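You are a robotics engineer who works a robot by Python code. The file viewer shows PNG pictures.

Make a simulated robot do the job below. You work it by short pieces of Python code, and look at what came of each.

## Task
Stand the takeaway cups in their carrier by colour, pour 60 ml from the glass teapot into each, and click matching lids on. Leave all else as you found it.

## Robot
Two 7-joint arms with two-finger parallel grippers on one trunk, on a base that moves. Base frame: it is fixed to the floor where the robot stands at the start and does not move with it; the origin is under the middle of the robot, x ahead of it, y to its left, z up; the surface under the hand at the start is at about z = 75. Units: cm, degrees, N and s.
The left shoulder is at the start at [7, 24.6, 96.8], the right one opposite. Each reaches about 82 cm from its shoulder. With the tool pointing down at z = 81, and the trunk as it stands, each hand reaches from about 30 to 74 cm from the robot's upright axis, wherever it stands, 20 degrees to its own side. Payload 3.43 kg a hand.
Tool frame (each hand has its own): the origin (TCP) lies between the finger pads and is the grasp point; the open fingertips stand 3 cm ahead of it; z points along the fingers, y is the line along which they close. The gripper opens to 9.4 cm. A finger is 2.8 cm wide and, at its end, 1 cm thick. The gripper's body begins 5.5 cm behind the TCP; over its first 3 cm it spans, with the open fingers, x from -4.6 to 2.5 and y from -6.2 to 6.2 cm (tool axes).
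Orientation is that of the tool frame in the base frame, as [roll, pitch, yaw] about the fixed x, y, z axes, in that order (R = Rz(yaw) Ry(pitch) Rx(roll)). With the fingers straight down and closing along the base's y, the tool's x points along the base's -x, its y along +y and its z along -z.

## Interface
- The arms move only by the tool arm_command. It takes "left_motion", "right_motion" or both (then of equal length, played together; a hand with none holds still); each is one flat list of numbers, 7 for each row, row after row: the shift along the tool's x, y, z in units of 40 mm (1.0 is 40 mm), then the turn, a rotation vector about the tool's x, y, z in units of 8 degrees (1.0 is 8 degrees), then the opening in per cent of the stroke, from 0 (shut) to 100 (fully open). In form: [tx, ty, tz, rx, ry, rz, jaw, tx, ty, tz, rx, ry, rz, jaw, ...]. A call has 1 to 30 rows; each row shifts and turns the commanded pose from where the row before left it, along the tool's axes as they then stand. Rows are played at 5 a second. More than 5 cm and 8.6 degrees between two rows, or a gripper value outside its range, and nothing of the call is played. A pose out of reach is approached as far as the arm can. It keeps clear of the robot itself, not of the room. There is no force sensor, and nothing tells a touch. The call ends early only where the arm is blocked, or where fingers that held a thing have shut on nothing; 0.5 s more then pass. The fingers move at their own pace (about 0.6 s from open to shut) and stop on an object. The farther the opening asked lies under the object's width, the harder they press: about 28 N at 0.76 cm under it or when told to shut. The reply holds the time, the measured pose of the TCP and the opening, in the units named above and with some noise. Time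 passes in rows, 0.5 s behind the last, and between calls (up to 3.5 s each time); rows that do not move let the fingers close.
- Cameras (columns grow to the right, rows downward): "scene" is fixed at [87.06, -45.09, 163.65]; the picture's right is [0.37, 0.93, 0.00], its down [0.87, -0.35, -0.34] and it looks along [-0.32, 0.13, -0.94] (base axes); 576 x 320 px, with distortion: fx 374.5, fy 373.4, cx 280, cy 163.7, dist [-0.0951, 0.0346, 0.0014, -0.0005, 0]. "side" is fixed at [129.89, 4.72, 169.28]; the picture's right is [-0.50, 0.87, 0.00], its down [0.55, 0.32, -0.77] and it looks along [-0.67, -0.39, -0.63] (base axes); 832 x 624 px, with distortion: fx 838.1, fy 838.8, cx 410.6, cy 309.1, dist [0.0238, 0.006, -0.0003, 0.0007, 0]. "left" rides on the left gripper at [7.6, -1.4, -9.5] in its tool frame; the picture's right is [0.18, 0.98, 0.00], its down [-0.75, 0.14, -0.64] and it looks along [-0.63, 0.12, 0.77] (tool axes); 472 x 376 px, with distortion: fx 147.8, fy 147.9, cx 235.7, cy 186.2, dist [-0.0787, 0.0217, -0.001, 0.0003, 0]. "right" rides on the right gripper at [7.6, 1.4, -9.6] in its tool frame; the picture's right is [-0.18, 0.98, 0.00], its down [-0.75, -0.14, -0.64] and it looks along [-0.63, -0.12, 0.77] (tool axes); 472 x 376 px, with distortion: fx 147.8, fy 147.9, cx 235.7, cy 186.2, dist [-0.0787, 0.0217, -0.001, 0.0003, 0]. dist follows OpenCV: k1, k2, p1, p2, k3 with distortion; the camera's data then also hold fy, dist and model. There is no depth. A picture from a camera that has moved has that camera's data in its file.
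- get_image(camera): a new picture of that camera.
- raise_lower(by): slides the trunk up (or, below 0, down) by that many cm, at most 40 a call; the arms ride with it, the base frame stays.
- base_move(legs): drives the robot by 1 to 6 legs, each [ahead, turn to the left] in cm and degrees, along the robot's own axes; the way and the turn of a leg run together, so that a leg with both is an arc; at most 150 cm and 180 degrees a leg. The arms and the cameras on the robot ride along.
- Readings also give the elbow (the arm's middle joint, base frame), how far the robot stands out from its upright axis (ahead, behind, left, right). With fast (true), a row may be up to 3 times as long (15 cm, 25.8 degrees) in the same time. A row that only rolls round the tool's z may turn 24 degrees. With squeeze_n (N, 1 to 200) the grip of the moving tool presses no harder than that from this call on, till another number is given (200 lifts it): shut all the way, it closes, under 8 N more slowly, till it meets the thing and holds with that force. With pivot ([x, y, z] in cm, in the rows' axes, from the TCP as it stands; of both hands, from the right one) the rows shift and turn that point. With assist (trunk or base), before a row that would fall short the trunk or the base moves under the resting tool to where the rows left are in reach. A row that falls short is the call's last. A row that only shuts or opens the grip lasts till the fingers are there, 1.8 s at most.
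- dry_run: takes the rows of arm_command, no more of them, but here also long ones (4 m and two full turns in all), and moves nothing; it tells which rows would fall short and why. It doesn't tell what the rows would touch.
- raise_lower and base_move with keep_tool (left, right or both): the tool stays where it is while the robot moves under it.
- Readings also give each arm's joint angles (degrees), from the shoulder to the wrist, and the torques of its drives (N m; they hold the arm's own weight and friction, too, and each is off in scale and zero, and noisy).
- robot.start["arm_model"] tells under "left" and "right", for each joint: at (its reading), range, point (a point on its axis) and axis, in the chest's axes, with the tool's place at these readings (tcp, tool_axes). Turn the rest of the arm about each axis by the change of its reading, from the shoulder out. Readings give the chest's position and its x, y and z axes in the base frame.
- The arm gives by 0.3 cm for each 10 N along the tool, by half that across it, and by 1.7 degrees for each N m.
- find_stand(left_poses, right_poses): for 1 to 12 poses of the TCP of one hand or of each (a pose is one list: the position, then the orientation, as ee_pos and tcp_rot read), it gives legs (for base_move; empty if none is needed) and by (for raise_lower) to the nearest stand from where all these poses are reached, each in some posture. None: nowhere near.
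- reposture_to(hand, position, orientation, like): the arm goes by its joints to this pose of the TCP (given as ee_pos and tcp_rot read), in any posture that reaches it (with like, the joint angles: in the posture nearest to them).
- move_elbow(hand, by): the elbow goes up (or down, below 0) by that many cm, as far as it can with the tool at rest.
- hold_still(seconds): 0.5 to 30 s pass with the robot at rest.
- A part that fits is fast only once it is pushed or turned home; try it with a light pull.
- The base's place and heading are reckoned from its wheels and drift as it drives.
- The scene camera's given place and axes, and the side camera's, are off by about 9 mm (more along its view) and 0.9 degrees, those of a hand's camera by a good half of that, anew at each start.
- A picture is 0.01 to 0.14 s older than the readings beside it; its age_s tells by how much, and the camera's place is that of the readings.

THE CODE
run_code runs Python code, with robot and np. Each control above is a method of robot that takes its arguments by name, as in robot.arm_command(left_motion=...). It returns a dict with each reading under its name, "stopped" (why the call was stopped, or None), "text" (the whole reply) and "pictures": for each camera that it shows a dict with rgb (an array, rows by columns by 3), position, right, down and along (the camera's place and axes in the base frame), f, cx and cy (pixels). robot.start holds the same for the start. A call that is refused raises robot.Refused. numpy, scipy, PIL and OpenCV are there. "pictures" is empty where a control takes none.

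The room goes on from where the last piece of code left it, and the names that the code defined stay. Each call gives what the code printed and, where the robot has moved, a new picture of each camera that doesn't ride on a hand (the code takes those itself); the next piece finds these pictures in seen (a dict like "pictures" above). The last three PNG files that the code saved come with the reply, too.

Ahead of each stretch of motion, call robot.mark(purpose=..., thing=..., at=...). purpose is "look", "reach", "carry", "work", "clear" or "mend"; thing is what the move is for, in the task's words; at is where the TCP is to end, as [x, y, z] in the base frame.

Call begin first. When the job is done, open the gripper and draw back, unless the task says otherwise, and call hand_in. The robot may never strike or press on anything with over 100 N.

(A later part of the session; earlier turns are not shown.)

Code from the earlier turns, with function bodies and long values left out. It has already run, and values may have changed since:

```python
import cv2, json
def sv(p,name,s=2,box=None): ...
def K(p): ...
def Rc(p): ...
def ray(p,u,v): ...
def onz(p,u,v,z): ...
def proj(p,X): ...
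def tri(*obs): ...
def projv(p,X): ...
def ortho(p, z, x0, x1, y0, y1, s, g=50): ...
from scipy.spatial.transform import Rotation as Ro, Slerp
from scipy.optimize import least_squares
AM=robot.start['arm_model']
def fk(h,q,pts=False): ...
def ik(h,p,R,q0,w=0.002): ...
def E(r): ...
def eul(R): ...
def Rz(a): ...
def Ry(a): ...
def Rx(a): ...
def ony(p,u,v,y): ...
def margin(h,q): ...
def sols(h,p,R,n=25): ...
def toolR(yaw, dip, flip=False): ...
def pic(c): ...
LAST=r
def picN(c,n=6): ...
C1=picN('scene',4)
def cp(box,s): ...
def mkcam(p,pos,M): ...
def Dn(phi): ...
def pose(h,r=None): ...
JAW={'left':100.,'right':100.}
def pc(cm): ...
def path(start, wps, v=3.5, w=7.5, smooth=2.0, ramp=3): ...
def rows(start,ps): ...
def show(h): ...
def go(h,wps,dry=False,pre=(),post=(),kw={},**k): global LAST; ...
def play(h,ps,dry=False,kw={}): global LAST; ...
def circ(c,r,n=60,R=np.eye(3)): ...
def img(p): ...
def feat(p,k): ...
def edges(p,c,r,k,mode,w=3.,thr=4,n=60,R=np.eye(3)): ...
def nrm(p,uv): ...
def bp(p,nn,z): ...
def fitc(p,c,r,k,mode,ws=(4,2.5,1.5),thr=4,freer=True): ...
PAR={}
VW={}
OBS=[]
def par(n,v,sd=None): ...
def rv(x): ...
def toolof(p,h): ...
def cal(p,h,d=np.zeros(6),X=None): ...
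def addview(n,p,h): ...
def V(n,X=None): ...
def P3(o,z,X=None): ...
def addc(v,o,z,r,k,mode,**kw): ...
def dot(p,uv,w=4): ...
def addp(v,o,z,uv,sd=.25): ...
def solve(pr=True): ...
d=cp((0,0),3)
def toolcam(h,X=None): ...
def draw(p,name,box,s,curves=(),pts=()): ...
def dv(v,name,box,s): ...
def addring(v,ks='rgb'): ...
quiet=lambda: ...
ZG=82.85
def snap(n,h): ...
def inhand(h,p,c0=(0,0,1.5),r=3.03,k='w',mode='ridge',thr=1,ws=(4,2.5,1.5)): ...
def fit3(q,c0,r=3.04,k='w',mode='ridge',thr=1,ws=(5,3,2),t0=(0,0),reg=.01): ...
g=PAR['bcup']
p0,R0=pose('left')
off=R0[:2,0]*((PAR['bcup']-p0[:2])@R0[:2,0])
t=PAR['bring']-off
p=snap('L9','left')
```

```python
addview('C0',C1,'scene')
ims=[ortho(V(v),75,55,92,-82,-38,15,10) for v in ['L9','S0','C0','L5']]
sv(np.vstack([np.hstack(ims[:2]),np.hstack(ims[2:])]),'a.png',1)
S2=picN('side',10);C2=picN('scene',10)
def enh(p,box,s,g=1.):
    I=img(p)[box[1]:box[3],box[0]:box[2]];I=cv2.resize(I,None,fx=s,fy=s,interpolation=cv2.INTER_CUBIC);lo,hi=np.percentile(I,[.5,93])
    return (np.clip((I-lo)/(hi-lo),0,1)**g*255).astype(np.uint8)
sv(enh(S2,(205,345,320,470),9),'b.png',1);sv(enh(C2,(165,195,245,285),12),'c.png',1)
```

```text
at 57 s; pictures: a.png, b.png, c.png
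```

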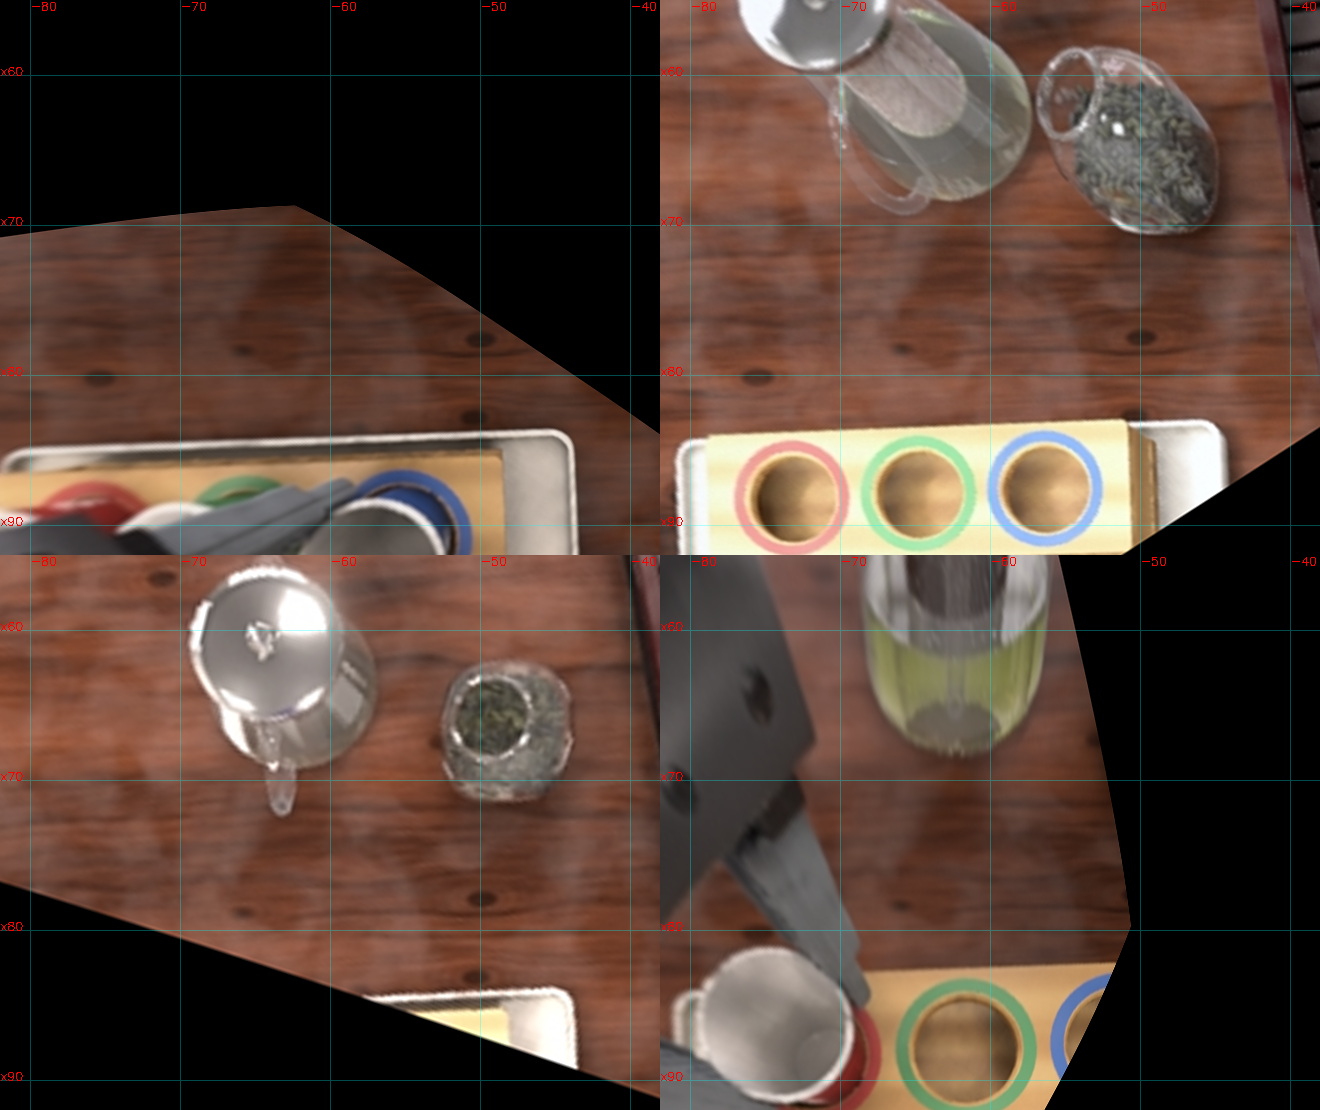

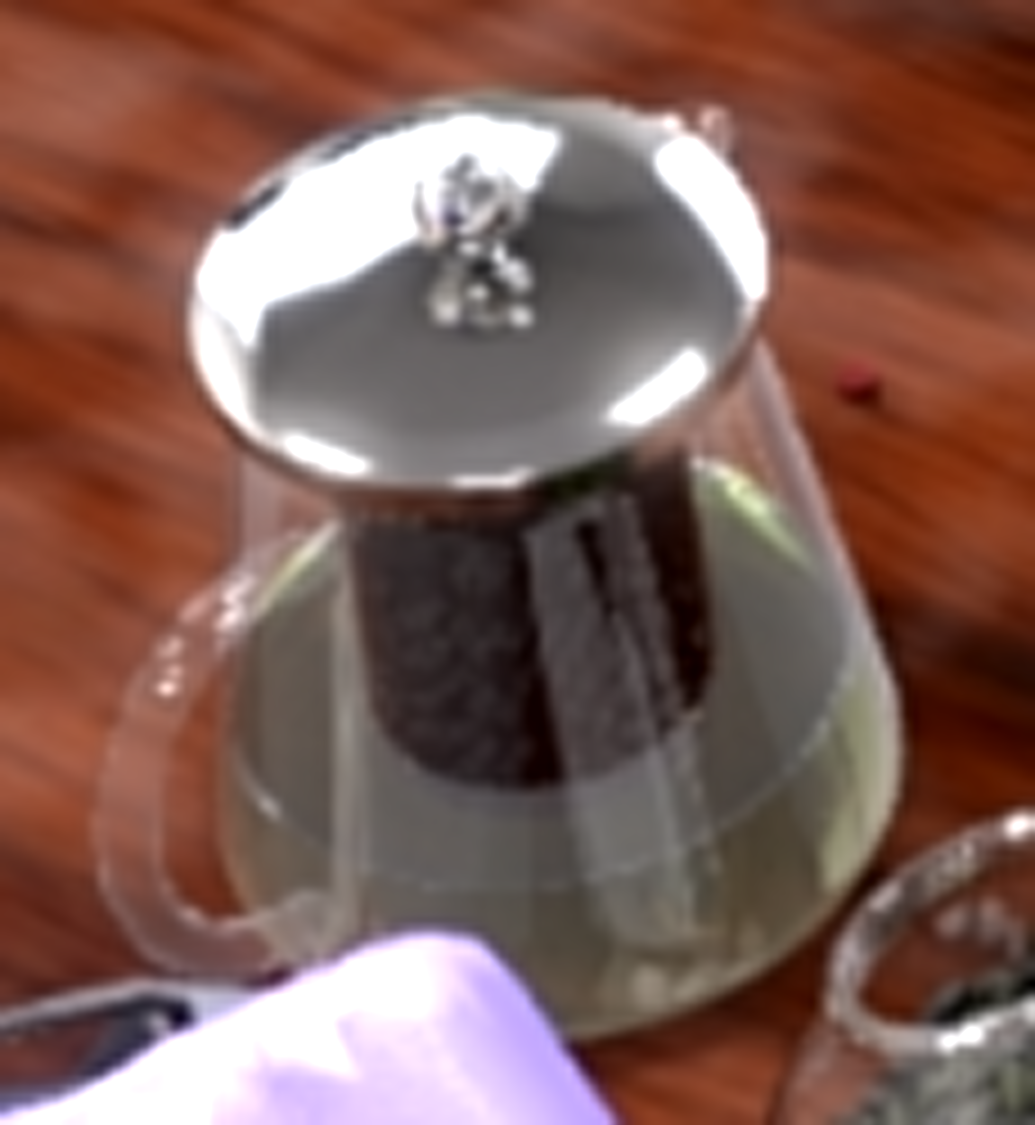

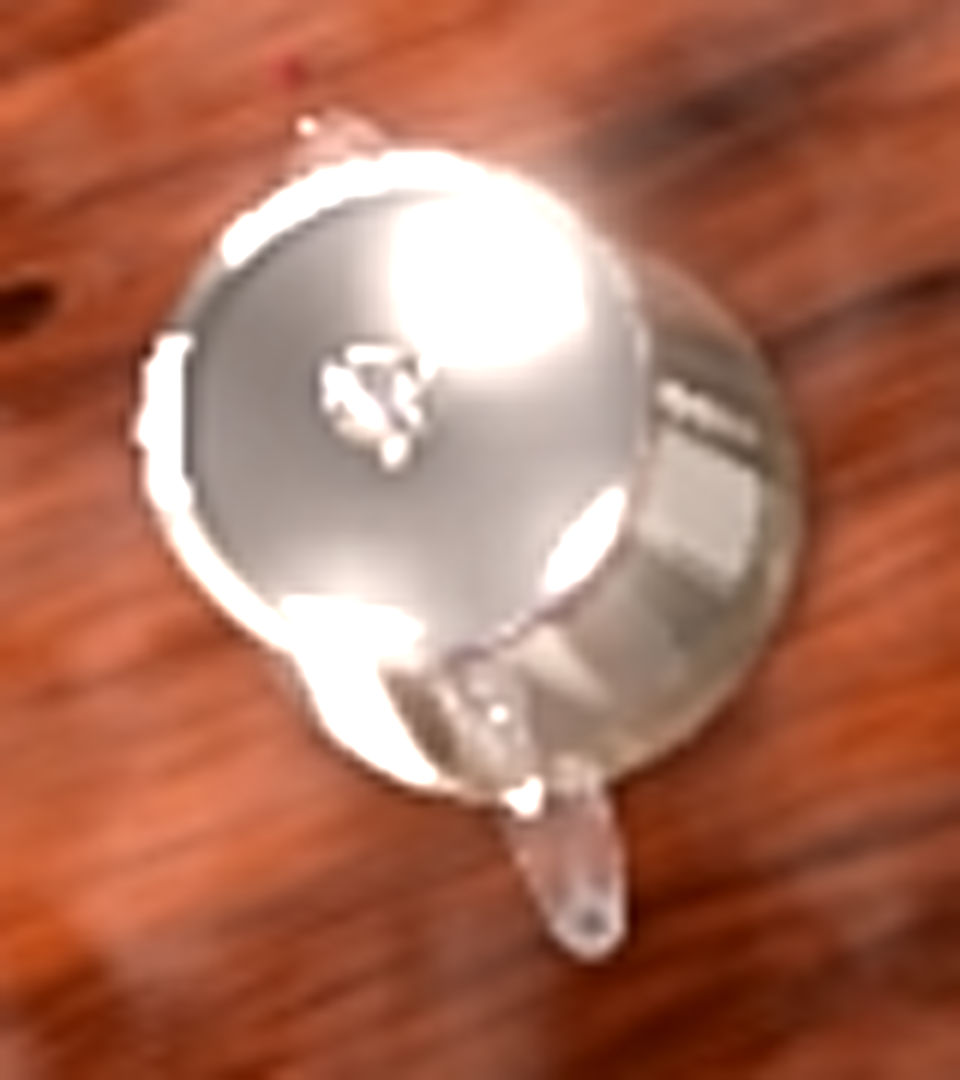

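```python
def knot(v,xy):
    c=np.array(xy,float)
    for it in range(3):
        g=np.arange(-1.3,1.31,.05);X=np.stack(list(np.meshgrid(c[0]+g*.8,c[1]+g*1.2,indexing='ij'))+[np.full((len(g),len(g)),75.)],-1)
        u,w=projv(V(v),X);I=cv2.remap(img(VW[v][0])[...,0].copy(),u,w,cv2.INTER_LINEAR);m=np.clip((np.median(I)+I.min())/2-I,0,None)
        c=(X[...,:2]*m[...,None]).sum((0,1))/m.sum()
    print(v,c);return proj(V(v),np.r_[c,75])[0]
par('ztab',75,.3)
for n,xy,vs in [('k1',(77.6,-50),['L9','S0','C0']),('k2',(80.1,-75.4),['L9','S0','L7']),('k3',(78.3,-65.7),['L9','S0','C0','L7','L5']),('k4',(82.9,-50.3),['L9','C0'])]:
    par(n,xy,2)
    for v in vs: addp(v,n,'ztab',knot(v,xy),.5)
sb=cp((205,345),9);cb=cp((165,195),12)
par('crumb',onz(V('S0'),*sb(857,383),75.2)[:2],3);par('zcr',75.2,.1);addp('S0','crumb','zcr',sb(857,383),.5);addp('C0','crumb','zcr',cb(292,70),.4)
par('pot',[63,-62],5);par('zknob',89,5);addp('S0','pot','zknob',sb(470,205),.5);addp('C0','pot','zknob',cb(372,392),.4);addp('L2','pot','zknob',d(33,697),2)
solve(False);print({k:PAR[k] for k in ['cam_left','cam_side','cam_scene','odo','pot','zknob','ztab','zin','zring','zdot','rin','gin']})
Sc,Cc=V('S0'),V('C0')
print('spout',tri((Sc,*sb(722,110)),(Cc,*cb(312,112))),'lid',tri((Sc,*sb(480,290)),(Cc,*cb(394,412))))
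pc0=PAR['pot']
def potc(zl=87.3,rl=4.35,zb=75.5,rb=5.65,zw=78.6,rw=5.15): return [circ([*pc0,zl],rl),circ([*pc0,zb],rb),circ([*pc0,zw],rw)]
draw(Sc,'a.png',(205,345,320,470),9,potc());draw(Cc,'b.png',(165,195,245,285),10,potc())
sv(np.hstack([draw(V('L2'),None,(0,140,120,260),6,potc()),draw(V('L4'),None,(0,130,130,250),6,potc())]),'c.png',1)
```

```text
code24:7: RuntimeWarning: invalid value encountered in divide
  c=(X[...,:2]*m[...,None]).sum((0,1))/m.sum()
L9 [nan nan]
S0 [ 77.45 -49.9 ]
C0 [ 77.9  -49.86]
L9 [ 80.16 -75.33]
S0 [ 80.08 -75.49]
L7 [ 79.35 -77.15]
L9 [ 78.34 -65.76]
S0 [ 78.23 -65.82]
C0 [ 78.81 -65.75]
L7 [ 78.24 -65.85]
L5 [ 78.35 -65.9 ]
L9 [ 82.86 -50.44]
C0 [ 83.16 -50.37]
Traceback (most recent call last):
  File "code24", line 16, in <module>
    solve(False);print({k:PAR[k] for k in ['cam_left','cam_side','cam_scene','odo','pot','zknob','ztab','zin','zring','zdot','rin','gin']})
    ~~~~~^^^^^^^
  File "code12", line 80, in solve
    s=least_squares(f,np.concatenate([PAR[n] for n in names]),loss='soft_l1',f_scale=2.,max_nfev=25)
ValueError: Residuals are not finite in the initial point.
at 57 s; pictures: none, as the robot has not moved
```

```python
addp('L9','k1','ztab',cp((0,0),3.5)(670,89),.7)
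OBS[:]=[o for o in OBS if o[1:3] not in[('L7','k2'),('C0','k3')]]
solve(False);print({k:PAR[k] for k in ['cam_left','cam_side','cam_scene','odo','pot','zknob','ztab','zin','zring','zdot','rin','gin']})
Sc,Cc=V('S0'),V('C0')
print('spout',tri((Sc,*sb(722,110)),(Cc,*cb(312,112))),'lid',tri((Sc,*sb(480,290)),(Cc,*cb(394,412))))
pc0=PAR['pot']
def potc(zl=87.3,rl=4.35,zb=75.5,rb=5.65,zw=78.6,rw=5.15): return [circ([*pc0,zl],rl),circ([*pc0,zb],rb),circ([*pc0,zw],rw)]
draw(Sc,'a.png',(205,345,320,470),9,potc());draw(Cc,'b.png',(165,195,245,285),10,potc())
sv(np.hstack([draw(V('L2'),None,(0,140,120,260),6,potc()),draw(V('L4'),None,(0,130,130,250),6,potc())]),'c.png',1)
```

```text
cost 188.0 3243
{'cam_left': array([ 1.04,  0.7 , -0.9 ,  0.06,  0.13, -0.28]), 'cam_side': array([ 0.02, -0.18,  0.3 ,  0.24, -0.51,  0.4 ]), 'cam_scene': array([-0.03,  0.18, -0.05, -0.51, -0.02, -0.25]), 'odo': array([-5.01, -4.71,  2.59]), 'pot': array([ 63.24, -62.16]), 'zknob': array([88.97]), 'ztab': array([74.9]), 'zin': array([82.6]), 'zring': array([79.2]), 'zdot': array([76.9]), 'rin': array([ 89.7 , -69.72]), 'gin': array([ 89.47, -61.71])}
spout (array([ 57.38, -62.34,  86.24]), [0.01, 0.01]) lid (array([ 63.25, -62.22,  87.1 ]), [0.0, 0.0])
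at 57 s; pictures: a.png, b.png, c.png
```

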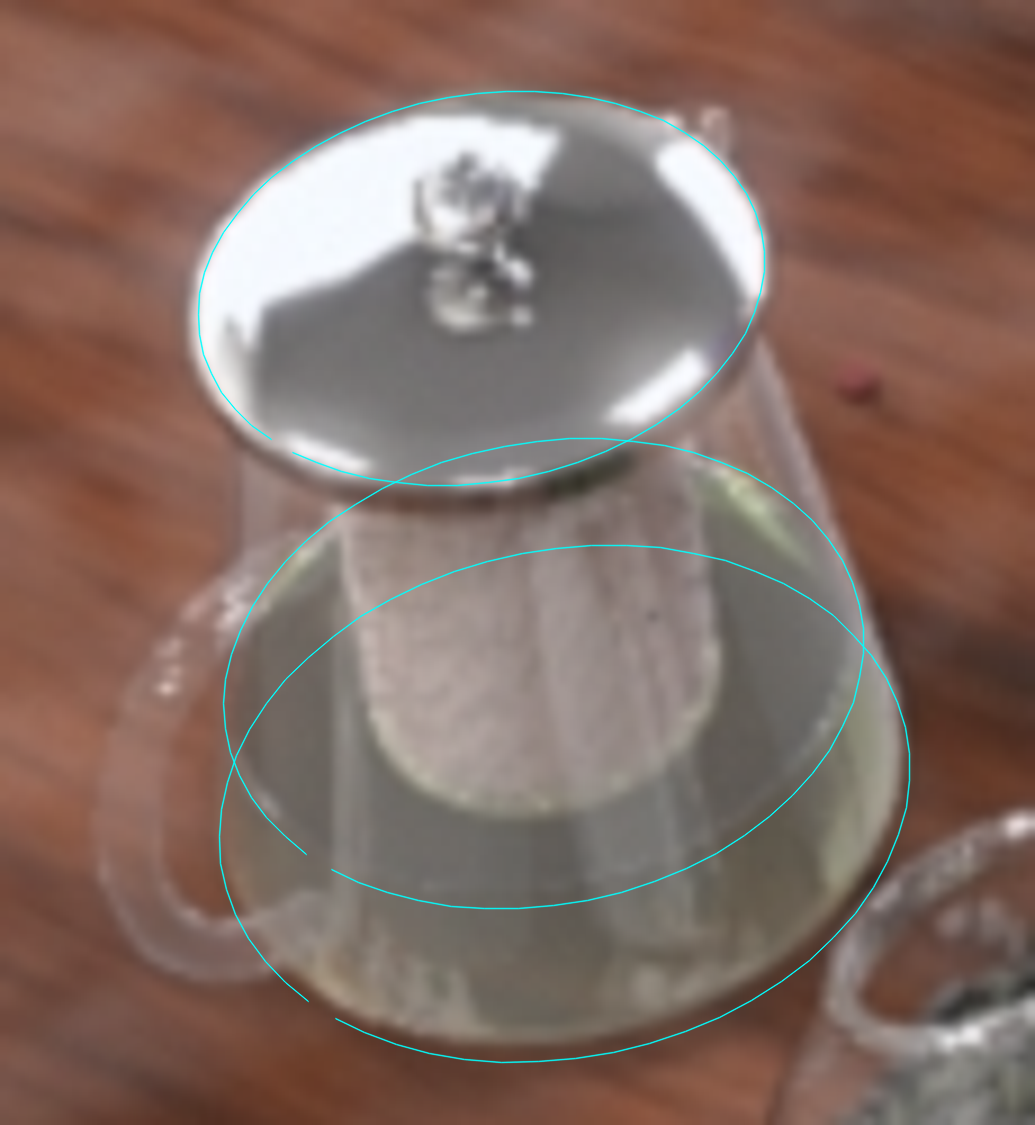

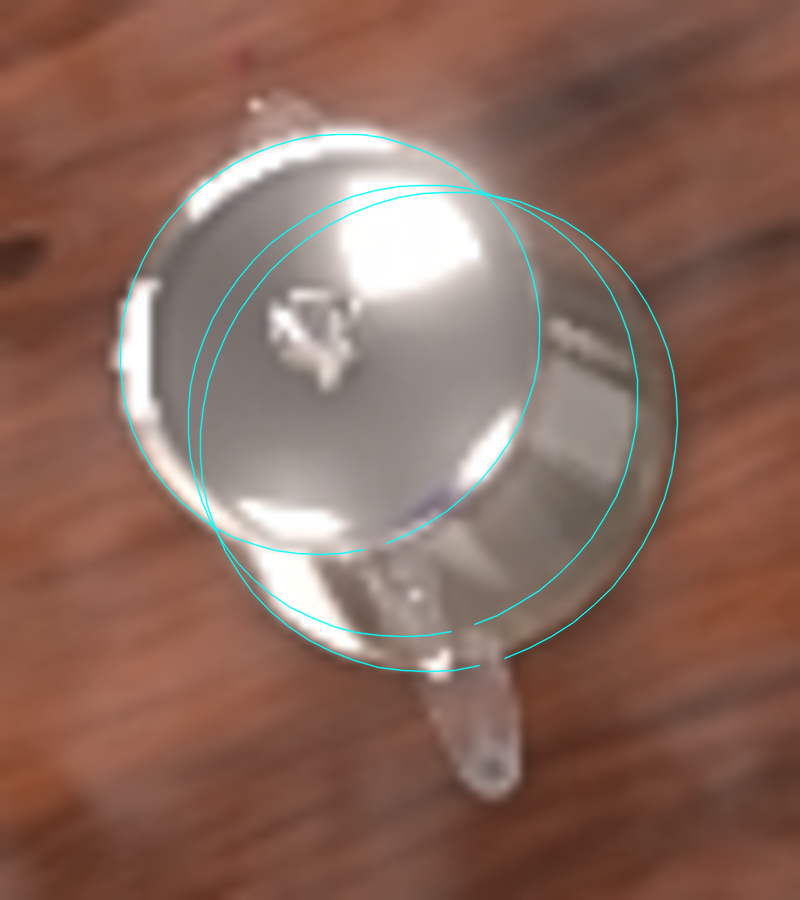

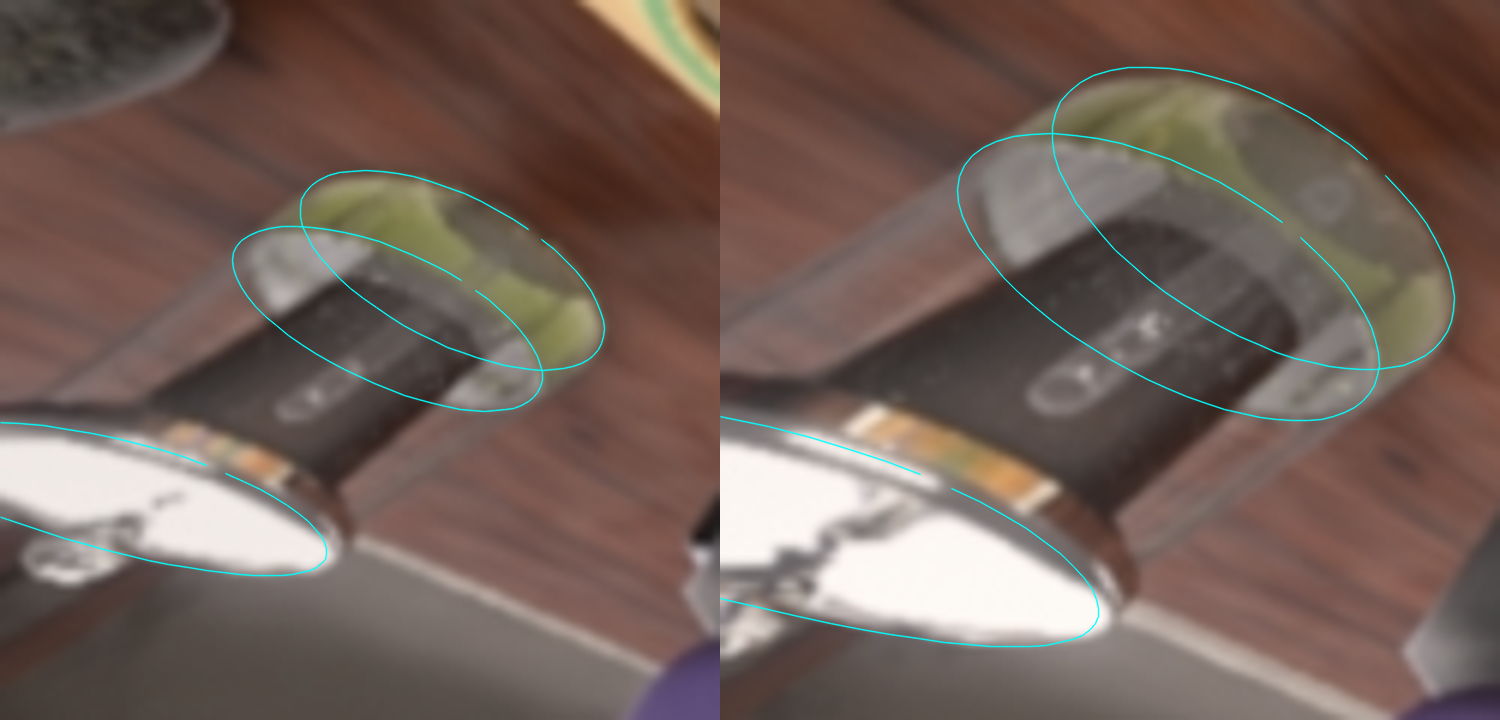

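```python
pc0=np.array([63.22,-62.2])
def az(p,uv,r):
    o,dd=ray(p,*uv);A=dd[:2]@dd[:2];B=2*dd[:2]@(o[:2]-pc0);Cq=(o[:2]-pc0)@(o[:2]-pc0)-r*r;t=(-B-np.sqrt(B*B-4*A*Cq))/2/A;X=o+t*dd
    return X,np.degrees(np.arctan2(X[1]-pc0[1],X[0]-pc0[0]))
print(az(V('L4'),cp((0,130),6)(1058-720,392),4.3),az(V('L4'),cp((0,130),6)(1325-720,200),5.2),az(V('L2'),cp((0,140),6)(292,408),4.3),onz(Cc,*cb(593,957),81),onz(Cc,*cb(526,797),84))
def plane(p,o,ex,ez,x0,x1,z0,z1,s,lab=True):
    xs=x0+np.arange(int((x1-x0)*s))/s;zs=z1-np.arange(int((z1-z0)*s))/s
    X=o+xs[None,:,None]*ex+zs[:,None,None]*ez;u,v=projv(p,X);I=cv2.remap(img(p),u,v,cv2.INTER_CUBIC);lo,hi=np.percentile(I,[1,92]);I=(np.clip((I-lo)/(hi-lo),0,1)*255).astype(np.uint8)
    for x in range(int(x0),int(x1)+1):
        for z in range(int(z0),int(z1)+1): cv2.circle(I,(int((x-x0)*s),int((z1-z)*s)),1,(0,255,255),-1)
        cv2.putText(I,str(x),(int((x-x0)*s)-5,12),0,.45,(255,255,0),1)
    for z in range(int(z0),int(z1)+1): cv2.putText(I,str(z),(0,int((z1-z)*s)+4),0,.45,(255,255,0),1)
    return I
sv(plane(Sc,np.r_[pc0,0],Rz(1.5)[:,0],np.array([0,0,1.]),-8,12,74,91,55),'a.png',1)
# volume that stays in the pot against the tilt; pot axes: x to the spout, z up from its foot
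g=np.arange(-5.5,5.5,.08)+.04;zz=np.arange(.3,11.3,.08);GX,GY,GZ=np.meshgrid(g,g,zz,indexing='ij')
m=np.hypot(GX,GY)<np.interp(GZ,[.3,.9,3.8,11.3],[5.0,5.33,4.93,3.75]);PX,PZ=GX[m],GZ[m]
print('V0',(PZ<3.8).sum()*.08**3)
def vstay(t,lip=(5.85,11.25)):
    s,c_=np.sin(np.radians(t)),np.cos(np.radians(t));return ((PZ-lip[1])*c_-(PX-lip[0])*s<0).sum()*.08**3
for t in range(40,105,5): print(t,round(vstay(t)),round(vstay(t,(3.9,11.3))))
```

```text
(array([ 67.52, -62.29,  84.78]), np.float64(-1.23243539109257)) (array([ 68.42, -62.34,  77.18]), np.float64(-1.558118371549254)) (array([ 67.52, -62.22,  84.86]), np.float64(-0.2934712862602009)) [ 72.43 -62.43  81.  ] [ 69.78 -62.32  84.  ]
V0 291.788288
40 456 561
45 385 517
50 306 460
55 234 392
60 171 325
65 118 263
70 73 205
75 38 153
80 14 106
85 1 65
90 0 33
95 0 6
100 0 0
at 57 s; pictures: a.png
```

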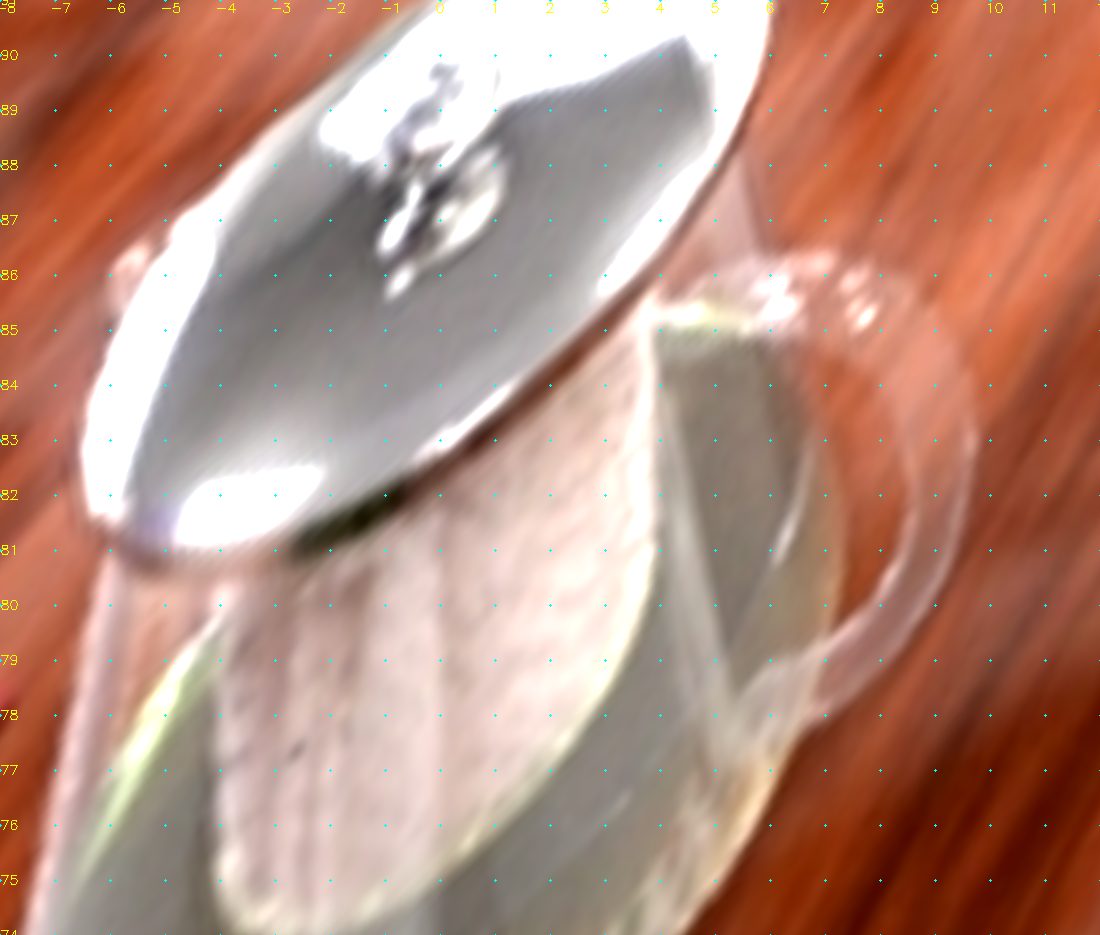

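```python
def tochest(p,R):
    A=np.array(LAST['chest axes']).T;return A.T@(np.array(p)-LAST['chest position']),A.T@R
def frchest(P): return np.array(P)@np.array(LAST['chest axes'])+LAST['chest position']
POT0=(np.array([63.22,-62.24,74.95]),Rz(179.2))     # x to the spout
TIP=np.array([5.85,0,11.3])
GR=(np.array([-8.55,0,6.75]),toolR(0,45,True))      # tool in the pot's axes
def potpose(tip,yaw,tilt):
    R=Rz(yaw)@Ry(tilt);return np.array(tip)-R@TIP,R
def toolfor(pp): return pp[0]+pp[1]@GR[0],pp[1]@GR[1]
gp,gR=toolfor(POT0);print(gp,eul(gR),gR)
def simu(h,seq,q=None):
    q=np.array(LAST[h+'_joint angles'] if q is None else q);rg=np.array(AM[h]['range']);cur=(*pose(h),0)
    for nm,(p,R) in seq:
        worst=999;we=0
        for pp,RR,_ in path(cur,[(p,R,0)],v=5,w=10,ramp=1):
            pc_,Rc_=tochest(pp,RR);q0=q.copy()
            def f(q):
                T,Rt=fk(h,q);mg=np.minimum(q-rg[:,0],rg[:,1]-q)
                return np.r_[T-pc_,Ro.from_matrix(Rt@Rc_.T).as_rotvec()*30,.003*(q-q0),.004*np.clip(25-mg,0,None)]
            s=least_squares(f,np.clip(q,rg[:,0]+.01,rg[:,1]-.01),bounds=(rg[:,0],rg[:,1]));q=s.x;worst=min(worst,margin(h,q));we=max(we,np.linalg.norm(s.fun[:6]))
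        cur=(p,R,0);print(nm,p,q.round(0),'margin',round(worst),'err',round(we,2),'elbow',frchest(fk(h,q,True)[2][3]).round(0))
    return q
CUP={'r':np.array([89.7,-69.75]),'g':np.array([89.47,-61.73]),'b':np.array([89.2,-53.85])}
for yaw in (180,160,145):
    print(yaw)
    simu('left',[('up',(np.array([88,-56,92]),Dn(140))),('pre',(gp-6*gR[:,2],gR)),('grasp',(gp,gR)),('lift',(gp+[0,0,11],gR)),('over',toolfor(potpose([90,-54,92],yaw,35))),
      ('b',toolfor(potpose([90,-54,84.5],yaw,68))),('g',toolfor(potpose([90,-62,84.5],yaw,74))),('r',toolfor(potpose([90,-70,84.5],yaw,80)))])
for tg in ([106,-20,95],[110,-14,100]):
    q=simu('right',[('r',(np.array(tg,float),pose('right')[1]))]);print(proj(Sc,frchest(fk('right',q,True)[2][3:])))
go('right',[([108,-17,97],)],dry=True)
```

```text
[ 71.77 -62.36  81.7 ] [180.  -45.  179.2] [[-0.71  0.01 -0.71]
 [ 0.01  1.    0.01]
 [ 0.71  0.   -0.71]]
180
up [ 88 -56  92] [100.  -9.  74.  44.  77. 103. -23.] margin 12 err 0.0 elbow [112. -79. 113.]
pre [ 76.01 -62.42  85.94] [89.  6. 75. 62. 35. 63. 55.] margin 17 err 0.0 elbow [111. -87. 107.]
grasp [ 71.77 -62.36  81.7 ] [80. -5. 78. 36. 40. 53. 46.] margin 18 err 0.0 elbow [112. -81. 103.]
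lift [ 71.77 -62.36  92.7 ] [91. -0. 81. 46. 43. 64. 40.] margin 19 err 0.0 elbow [111. -84. 109.]
over [104.41 -54.    96.53] [105.   7.  87.  97.  61. 105.  55.] margin 25 err 0.0 elbow [112. -87. 116.]
b [ 99.61 -54.    96.15] [100.  -5.  83.  57.  79. 126.  17.] margin 18 err 0.0 elbow [112. -81. 113.]
g [ 98.34 -62.    97.09] [102.   6.  79.  62.  80. 132.   7.] margin 21 err 0.0 elbow [112. -87. 114.]
r [ 96.98 -70.    97.89] [106.  13.  70.  62.  81. 141.  -9.] margin 23 err 0.0 elbow [112. -91. 116.]
160
up [ 88 -56  92] [100.  -9.  74.  44.  77. 103. -23.] margin 12 err 0.0 elbow [112. -79. 113.]
pre [ 76.01 -62.42  85.94] [89.  6. 75. 62. 35. 63. 55.] margin 17 err 0.0 elbow [111. -87. 107.]
grasp [ 71.77 -62.36  81.7 ] [80. -5. 78. 36. 40. 53. 46.] margin 18 err 0.0 elbow [112. -81. 103.]
lift [ 71.77 -62.36  92.7 ] [91. -0. 81. 46. 43. 64. 40.] margin 19 err 0.0 elbow [111. -84. 109.]
over [103.54 -58.93  96.53] [106.  18.  85. 105.  66.  99.  34.] margin 26 err 0.0 elbow [113. -93. 116.]
b [ 99.03 -57.29  96.15] [106.  -5.  75.  58.  80. 129.  -8.] margin 18 err 0.0 elbow [112. -81. 116.]
g [ 97.84 -64.85  97.09] [109.   4.  69.  62.  80. 136. -19.] margin 21 err 0.0 elbow [112. -86. 117.]
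r [ 96.56 -72.39  97.89] [114.   8.  56.  62.  82. 143. -35.] margin 21 err 0.0 elbow [113. -88. 119.]
145
up [ 88 -56  92] [100.  -9.  74.  44.  77. 103. -23.] margin 12 err 0.0 elbow [112. -79. 113.]
pre [ 76.01 -62.42  85.94] [89.  6. 75. 62. 35. 63. 55.] margin 17 err 0.0 elbow [111. -87. 107.]
grasp [ 71.77 -62.36  81.7 ] [80. -5. 78. 36. 40. 53. 46.] margin 18 err 0.0 elbow [112. -81. 103.]
lift [ 71.77 -62.36  92.7 ] [91. -0. 81. 46. 43. 64. 40.] margin 19 err 0.0 elbow [111. -84. 109.]
over [101.8  -62.26  96.53] [107.  25.  84. 107.  69.  95.  15.] margin 27 err 0.0 elbow [114. -96. 116.]
b [ 97.87 -59.51  96.15] [109.  -5.  69.  58.  79. 130. -26.] margin 18 err 0.0 elbow [113. -81. 117.]
g [ 96.83 -66.79  97.09] [112.   2.  63.  62.  78. 137. -37.] margin 20 err 0.0 elbow [113. -85. 118.]
r [ 95.72 -74.    97.89] [117.   5.  51.  62.  79. 142. -51.] margin 22 err 0.0 elbow [113. -87. 120.]
r [106. -20.  95.] [155.  -9. -37. 120.  45. -58. -37.] margin 3 err 0.0 elbow [124. -40. 134.]
[[-386.24  623.37]
 [ -97.09  625.21]
 [ 269.73  716.63]
 [ 278.16  753.43]]
r [110. -14. 100.] [156. -10. -52. 117.  49. -69. -46.] margin 3 err 0.0 elbow [125. -40. 134.]
[[-409.55  631.84]
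 [-126.31  656.48]
 [ 296.09  797.53]
 [ 304.08  835.05]]
9 rows every row is in reach
at 57 s; pictures: scene, side
```

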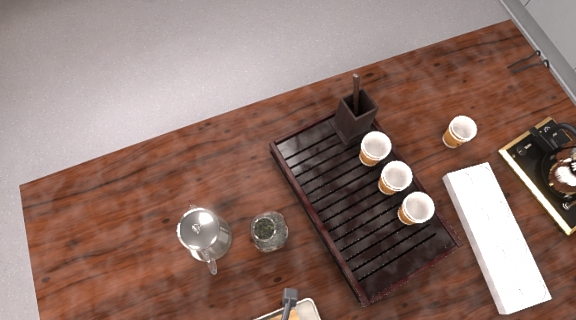

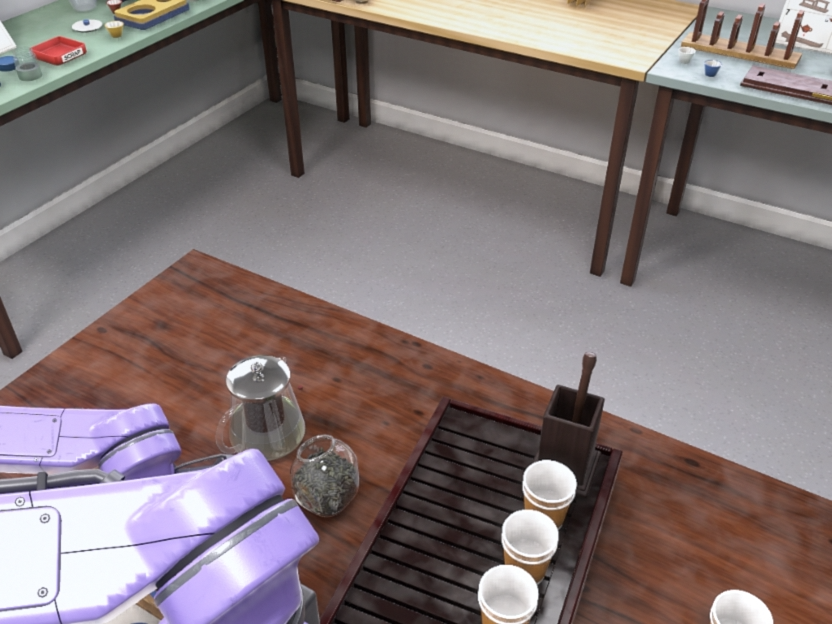

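```python
p0,R0=pose('left')
pre=gp-6*gR[:,2]
Rm=Slerp([0,1],Ro.from_matrix([Dn(135),gR]))([.8]).as_matrix()[0]
pl=path((p0,R0,pc(8)),[(p0+[0,0,5.5],Dn(136),pc(8)),(np.array([80,-61.5,90.]),Rm,pc(5)),(pre,gR,pc(4))],v=2.5,smooth=1.2)
pr_,Rr_=pose('right');n=len(pl);u=(1-np.cos(np.pi*np.arange(1,n+1)/n))/2
prr=[(pr_+(np.array([107,-19,96.])-pr_)*x,Rr_,100.) for x in u]
lm,rm=rows((p0,R0),pl),rows((pr_,Rr_),prr)
dr=robot.dry_run(left_motion=lm,right_motion=rm)['text'];print(dr);assert 'every row' in dr
robot.mark(purpose='clear',thing='blue takeaway cup',at=list(p0))
go('left',[],post=[pc(8.0)])
robot.mark(purpose='reach',thing='glass teapot',at=list(gp))
LAST=robot.arm_command(left_motion=lm,right_motion=rm);JAW['left']=pc(4);show('left');show('right')
snap('L10','left');snap('R2','right');S3=picN('side',8);addview('S3',S3,'side')
HD=np.array([(4.3,84.9),(6,85.3),(7.6,84.6),(8.5,83.3),(8.75,81.7),(8.3,80),(7.1,78.5),(5.3,77.3)]);HD=np.c_[-HD[:,0],0*HD[:,0],HD[:,1]-74.95]
def potcurves(pp): return [pp[0]+np.array(X)@pp[1].T for X in (circ([0,0,12.15],4.4),circ([0,0,.8],5.5),HD,[[4,1,11.3],TIP,[4,-1,11.3]],circ([0,0,14.02],.8))]
draw(V('L10'),'a.png',(100,0,380,280),4,potcurves(POT0));draw(V('S3'),'b.png',(0,330,380,624),3.5,potcurves(POT0));sv(VW['R2'][0],'c.png',2)
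```

```text
every row is in reach
57.3 None [89.23, -53.89, 83.87] [179.7, -0.1, 135.1] gap 7.99 q [92.4, -12.2, 70.3, 42.9, 78.9, 93.2, -21.9] tq [19.88, 0.76, 6.6, -4.2, 0.01, 0.06, 0.11] chest 108.68 {"left joints allow a turn about the tool's z of": [150.0, -190.0]}
  aim [ 89.3  -53.91  83.97] [179.8  -0.2 135.1] 1 rows
60.9 None [75.64, -62.46, 85.86] [-179.6, -44.8, 178.9] gap 4.06 q [92.1, 4.3, 68.3, 60.9, 41.3, 59.3, 58.3] tq [20.56, 0.35, 8.73, -3.54, -0.88, -0.28, 0.1] chest 108.68 {"left joints allow a turn about the tool's z of": [240.0, -160.0], "right joints allow a turn about the tool's z of": [60.0, -160.0]}
60.9 None [106.98, -19.02, 95.81] [180.0, 0.0, 2.1] gap 9.38 q [156.2, -9.7, -39.7, 120.1, 45.1, -59.1, -38.8] tq [9.95, -4.4, -2.26, -8.1, -0.07, 0.11, -0.06] chest 108.68 {"left joints allow a turn about the tool's z of": [240.0, -160.0], "right joints allow a turn about the tool's z of": [60.0, -160.0]}
at 61 s; pictures: scene, side, a.png, b.png, c.png
```

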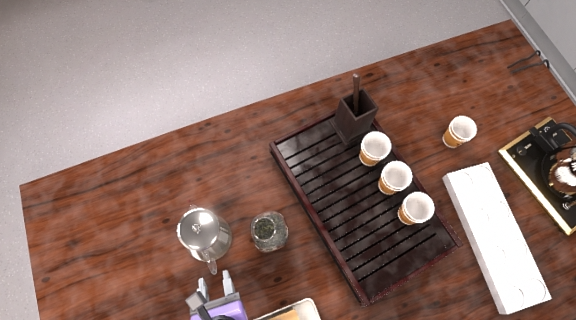

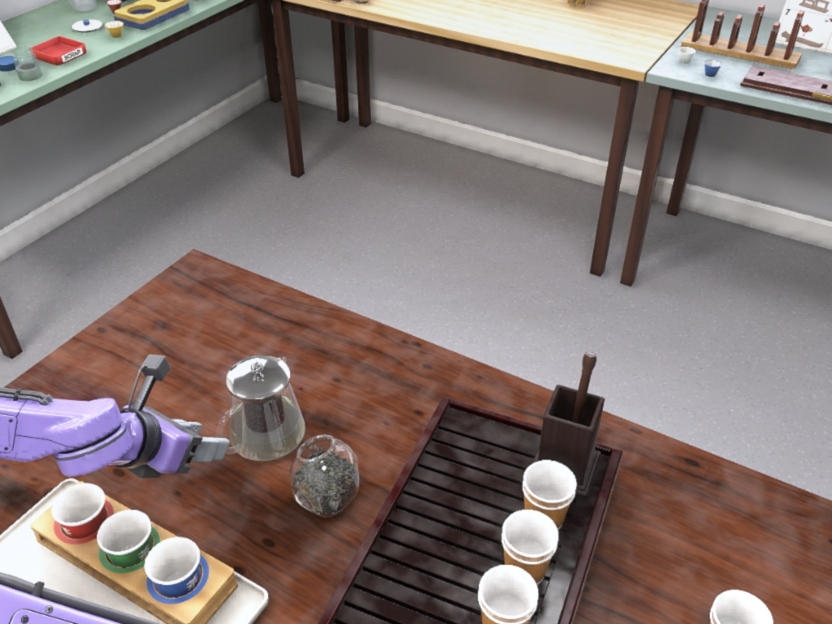

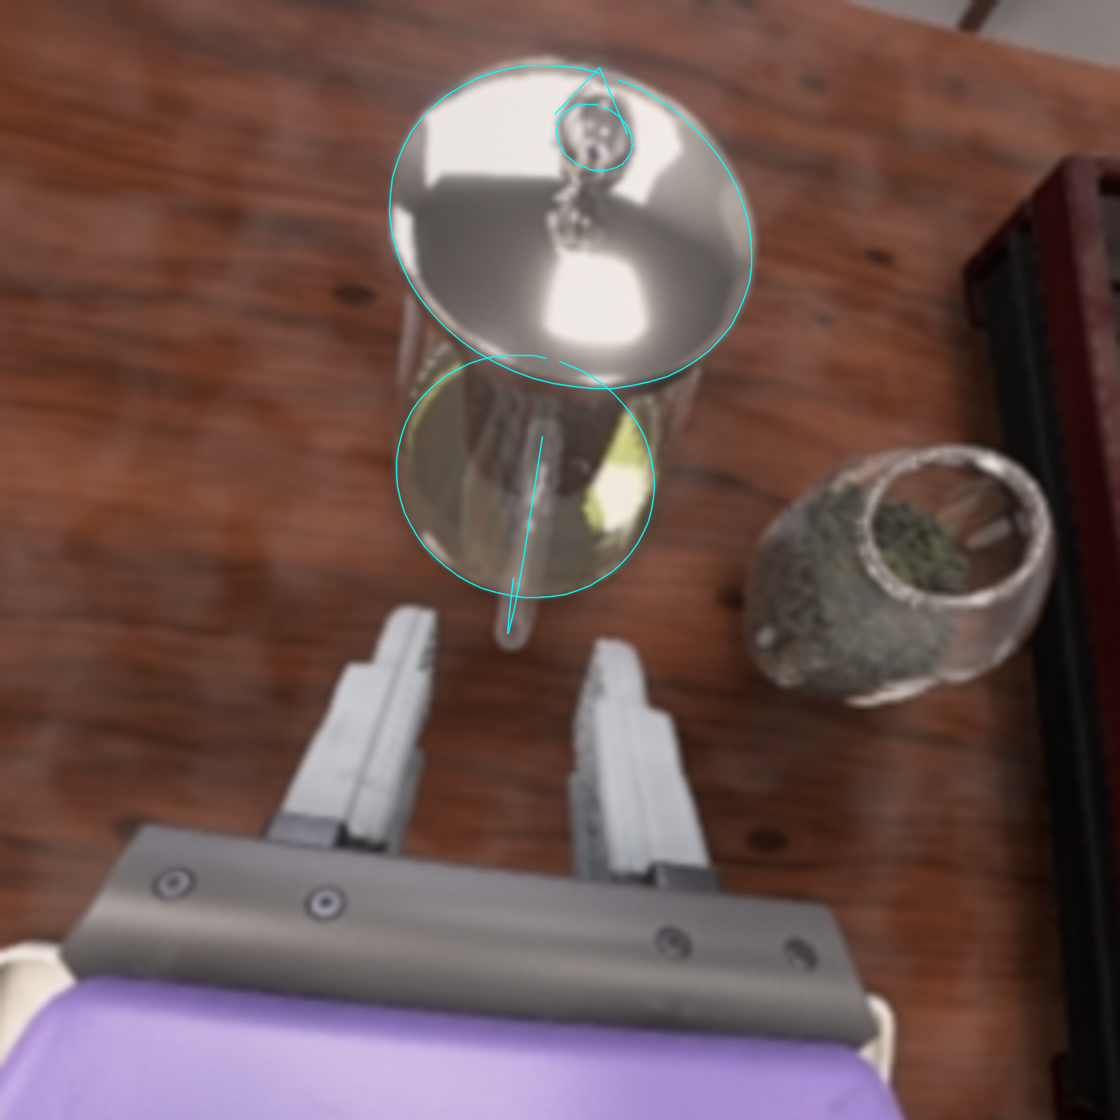

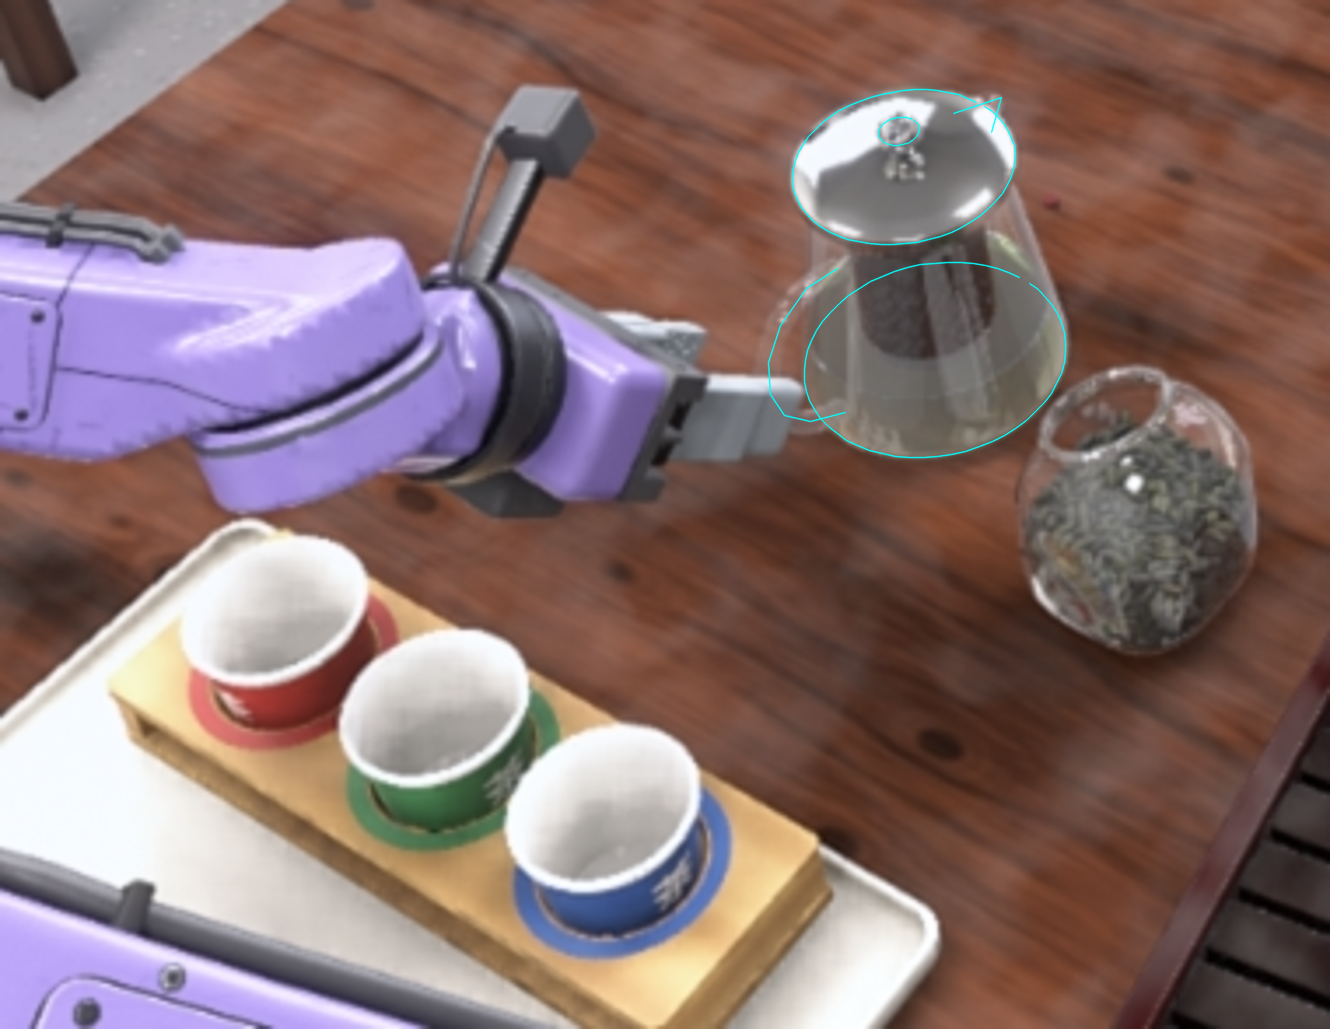

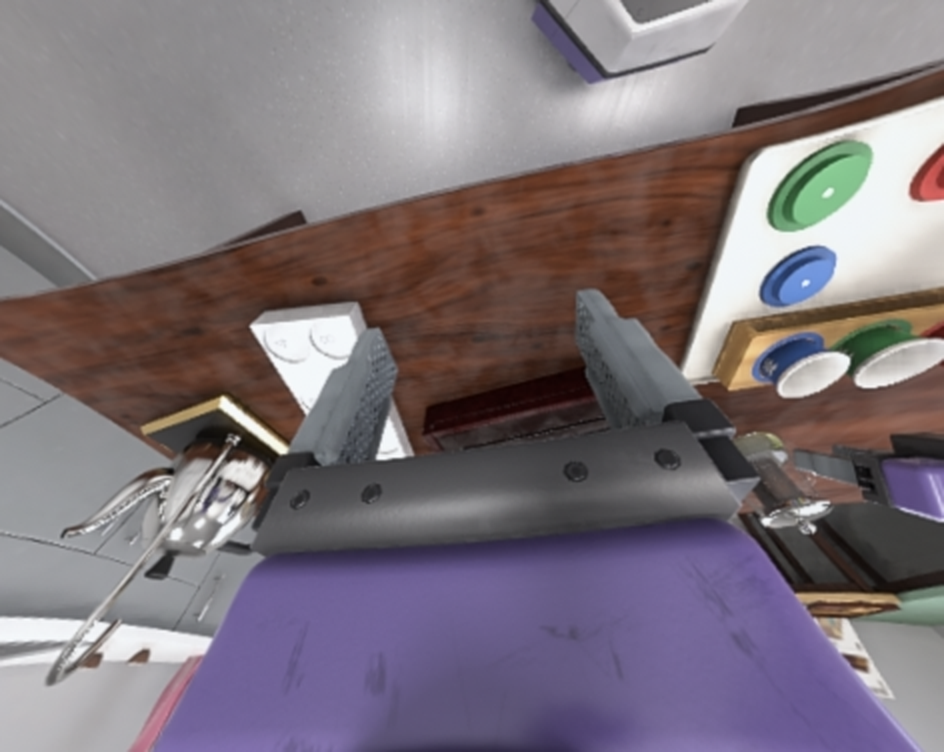

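```python
go('left',[([71.85,-62.33,81.55],gR)],v=1.5,ramp=2)
assert np.linalg.norm(pose('left')[0]-[71.85,-62.33,81.55])<.45
go('left',[],post=[0,0],kw=dict(squeeze_n=200))
snap('L11','left');S4=picN('side',6)
draw(V('L11'),'a.png',(100,0,380,280),4,potcurves(POT0));draw(cal(S4,'side'),'b.png',(130,330,340,500),6,potcurves(POT0))
ims=[draw(V('L8'),None,(70,5,200,145),5,[circ([*PAR['gin'],z],r) for z,r in[(76.9,2.15)]]),draw(V('L4'),None,(220,0,328,100),7,[circ([*PAR['bcup'],z],r) for z,r in[(75.85,2.15)]])]
sv(np.hstack(ims),'c.png',1)
```

```text
62.5 None [72.09, -62.37, 81.54] [179.5, -45.1, 179.6] gap 4.06 q [82.9, -5.2, 70.6, 37.8, 46.3, 50.3, 50.0] tq [21.03, -1.36, 6.26, -3.28, -0.75, -0.49, 0.17] chest 108.69 {"left joints allow a turn about the tool's z of": [230.0, -140.0]}
  aim [ 71.85 -62.33  81.55] [180.  -45.  179.2] 6 rows
63.2 None [72.08, -62.37, 81.52] [179.7, -45.1, 179.6] gap 1.27 q [82.9, -5.2, 70.6, 37.7, 46.3, 50.2, 49.9] tq [21.41, -0.4, 6.23, -2.7, -0.57, -0.39, 0.09] chest 108.68 {"left joints allow a turn about the tool's z of": [230.0, -140.0]}
  aim [ 72.09 -62.37  81.54] [179.5 -45.1 179.6] 2 rows
at 64 s; pictures: scene, side, a.png, b.png, c.png
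```

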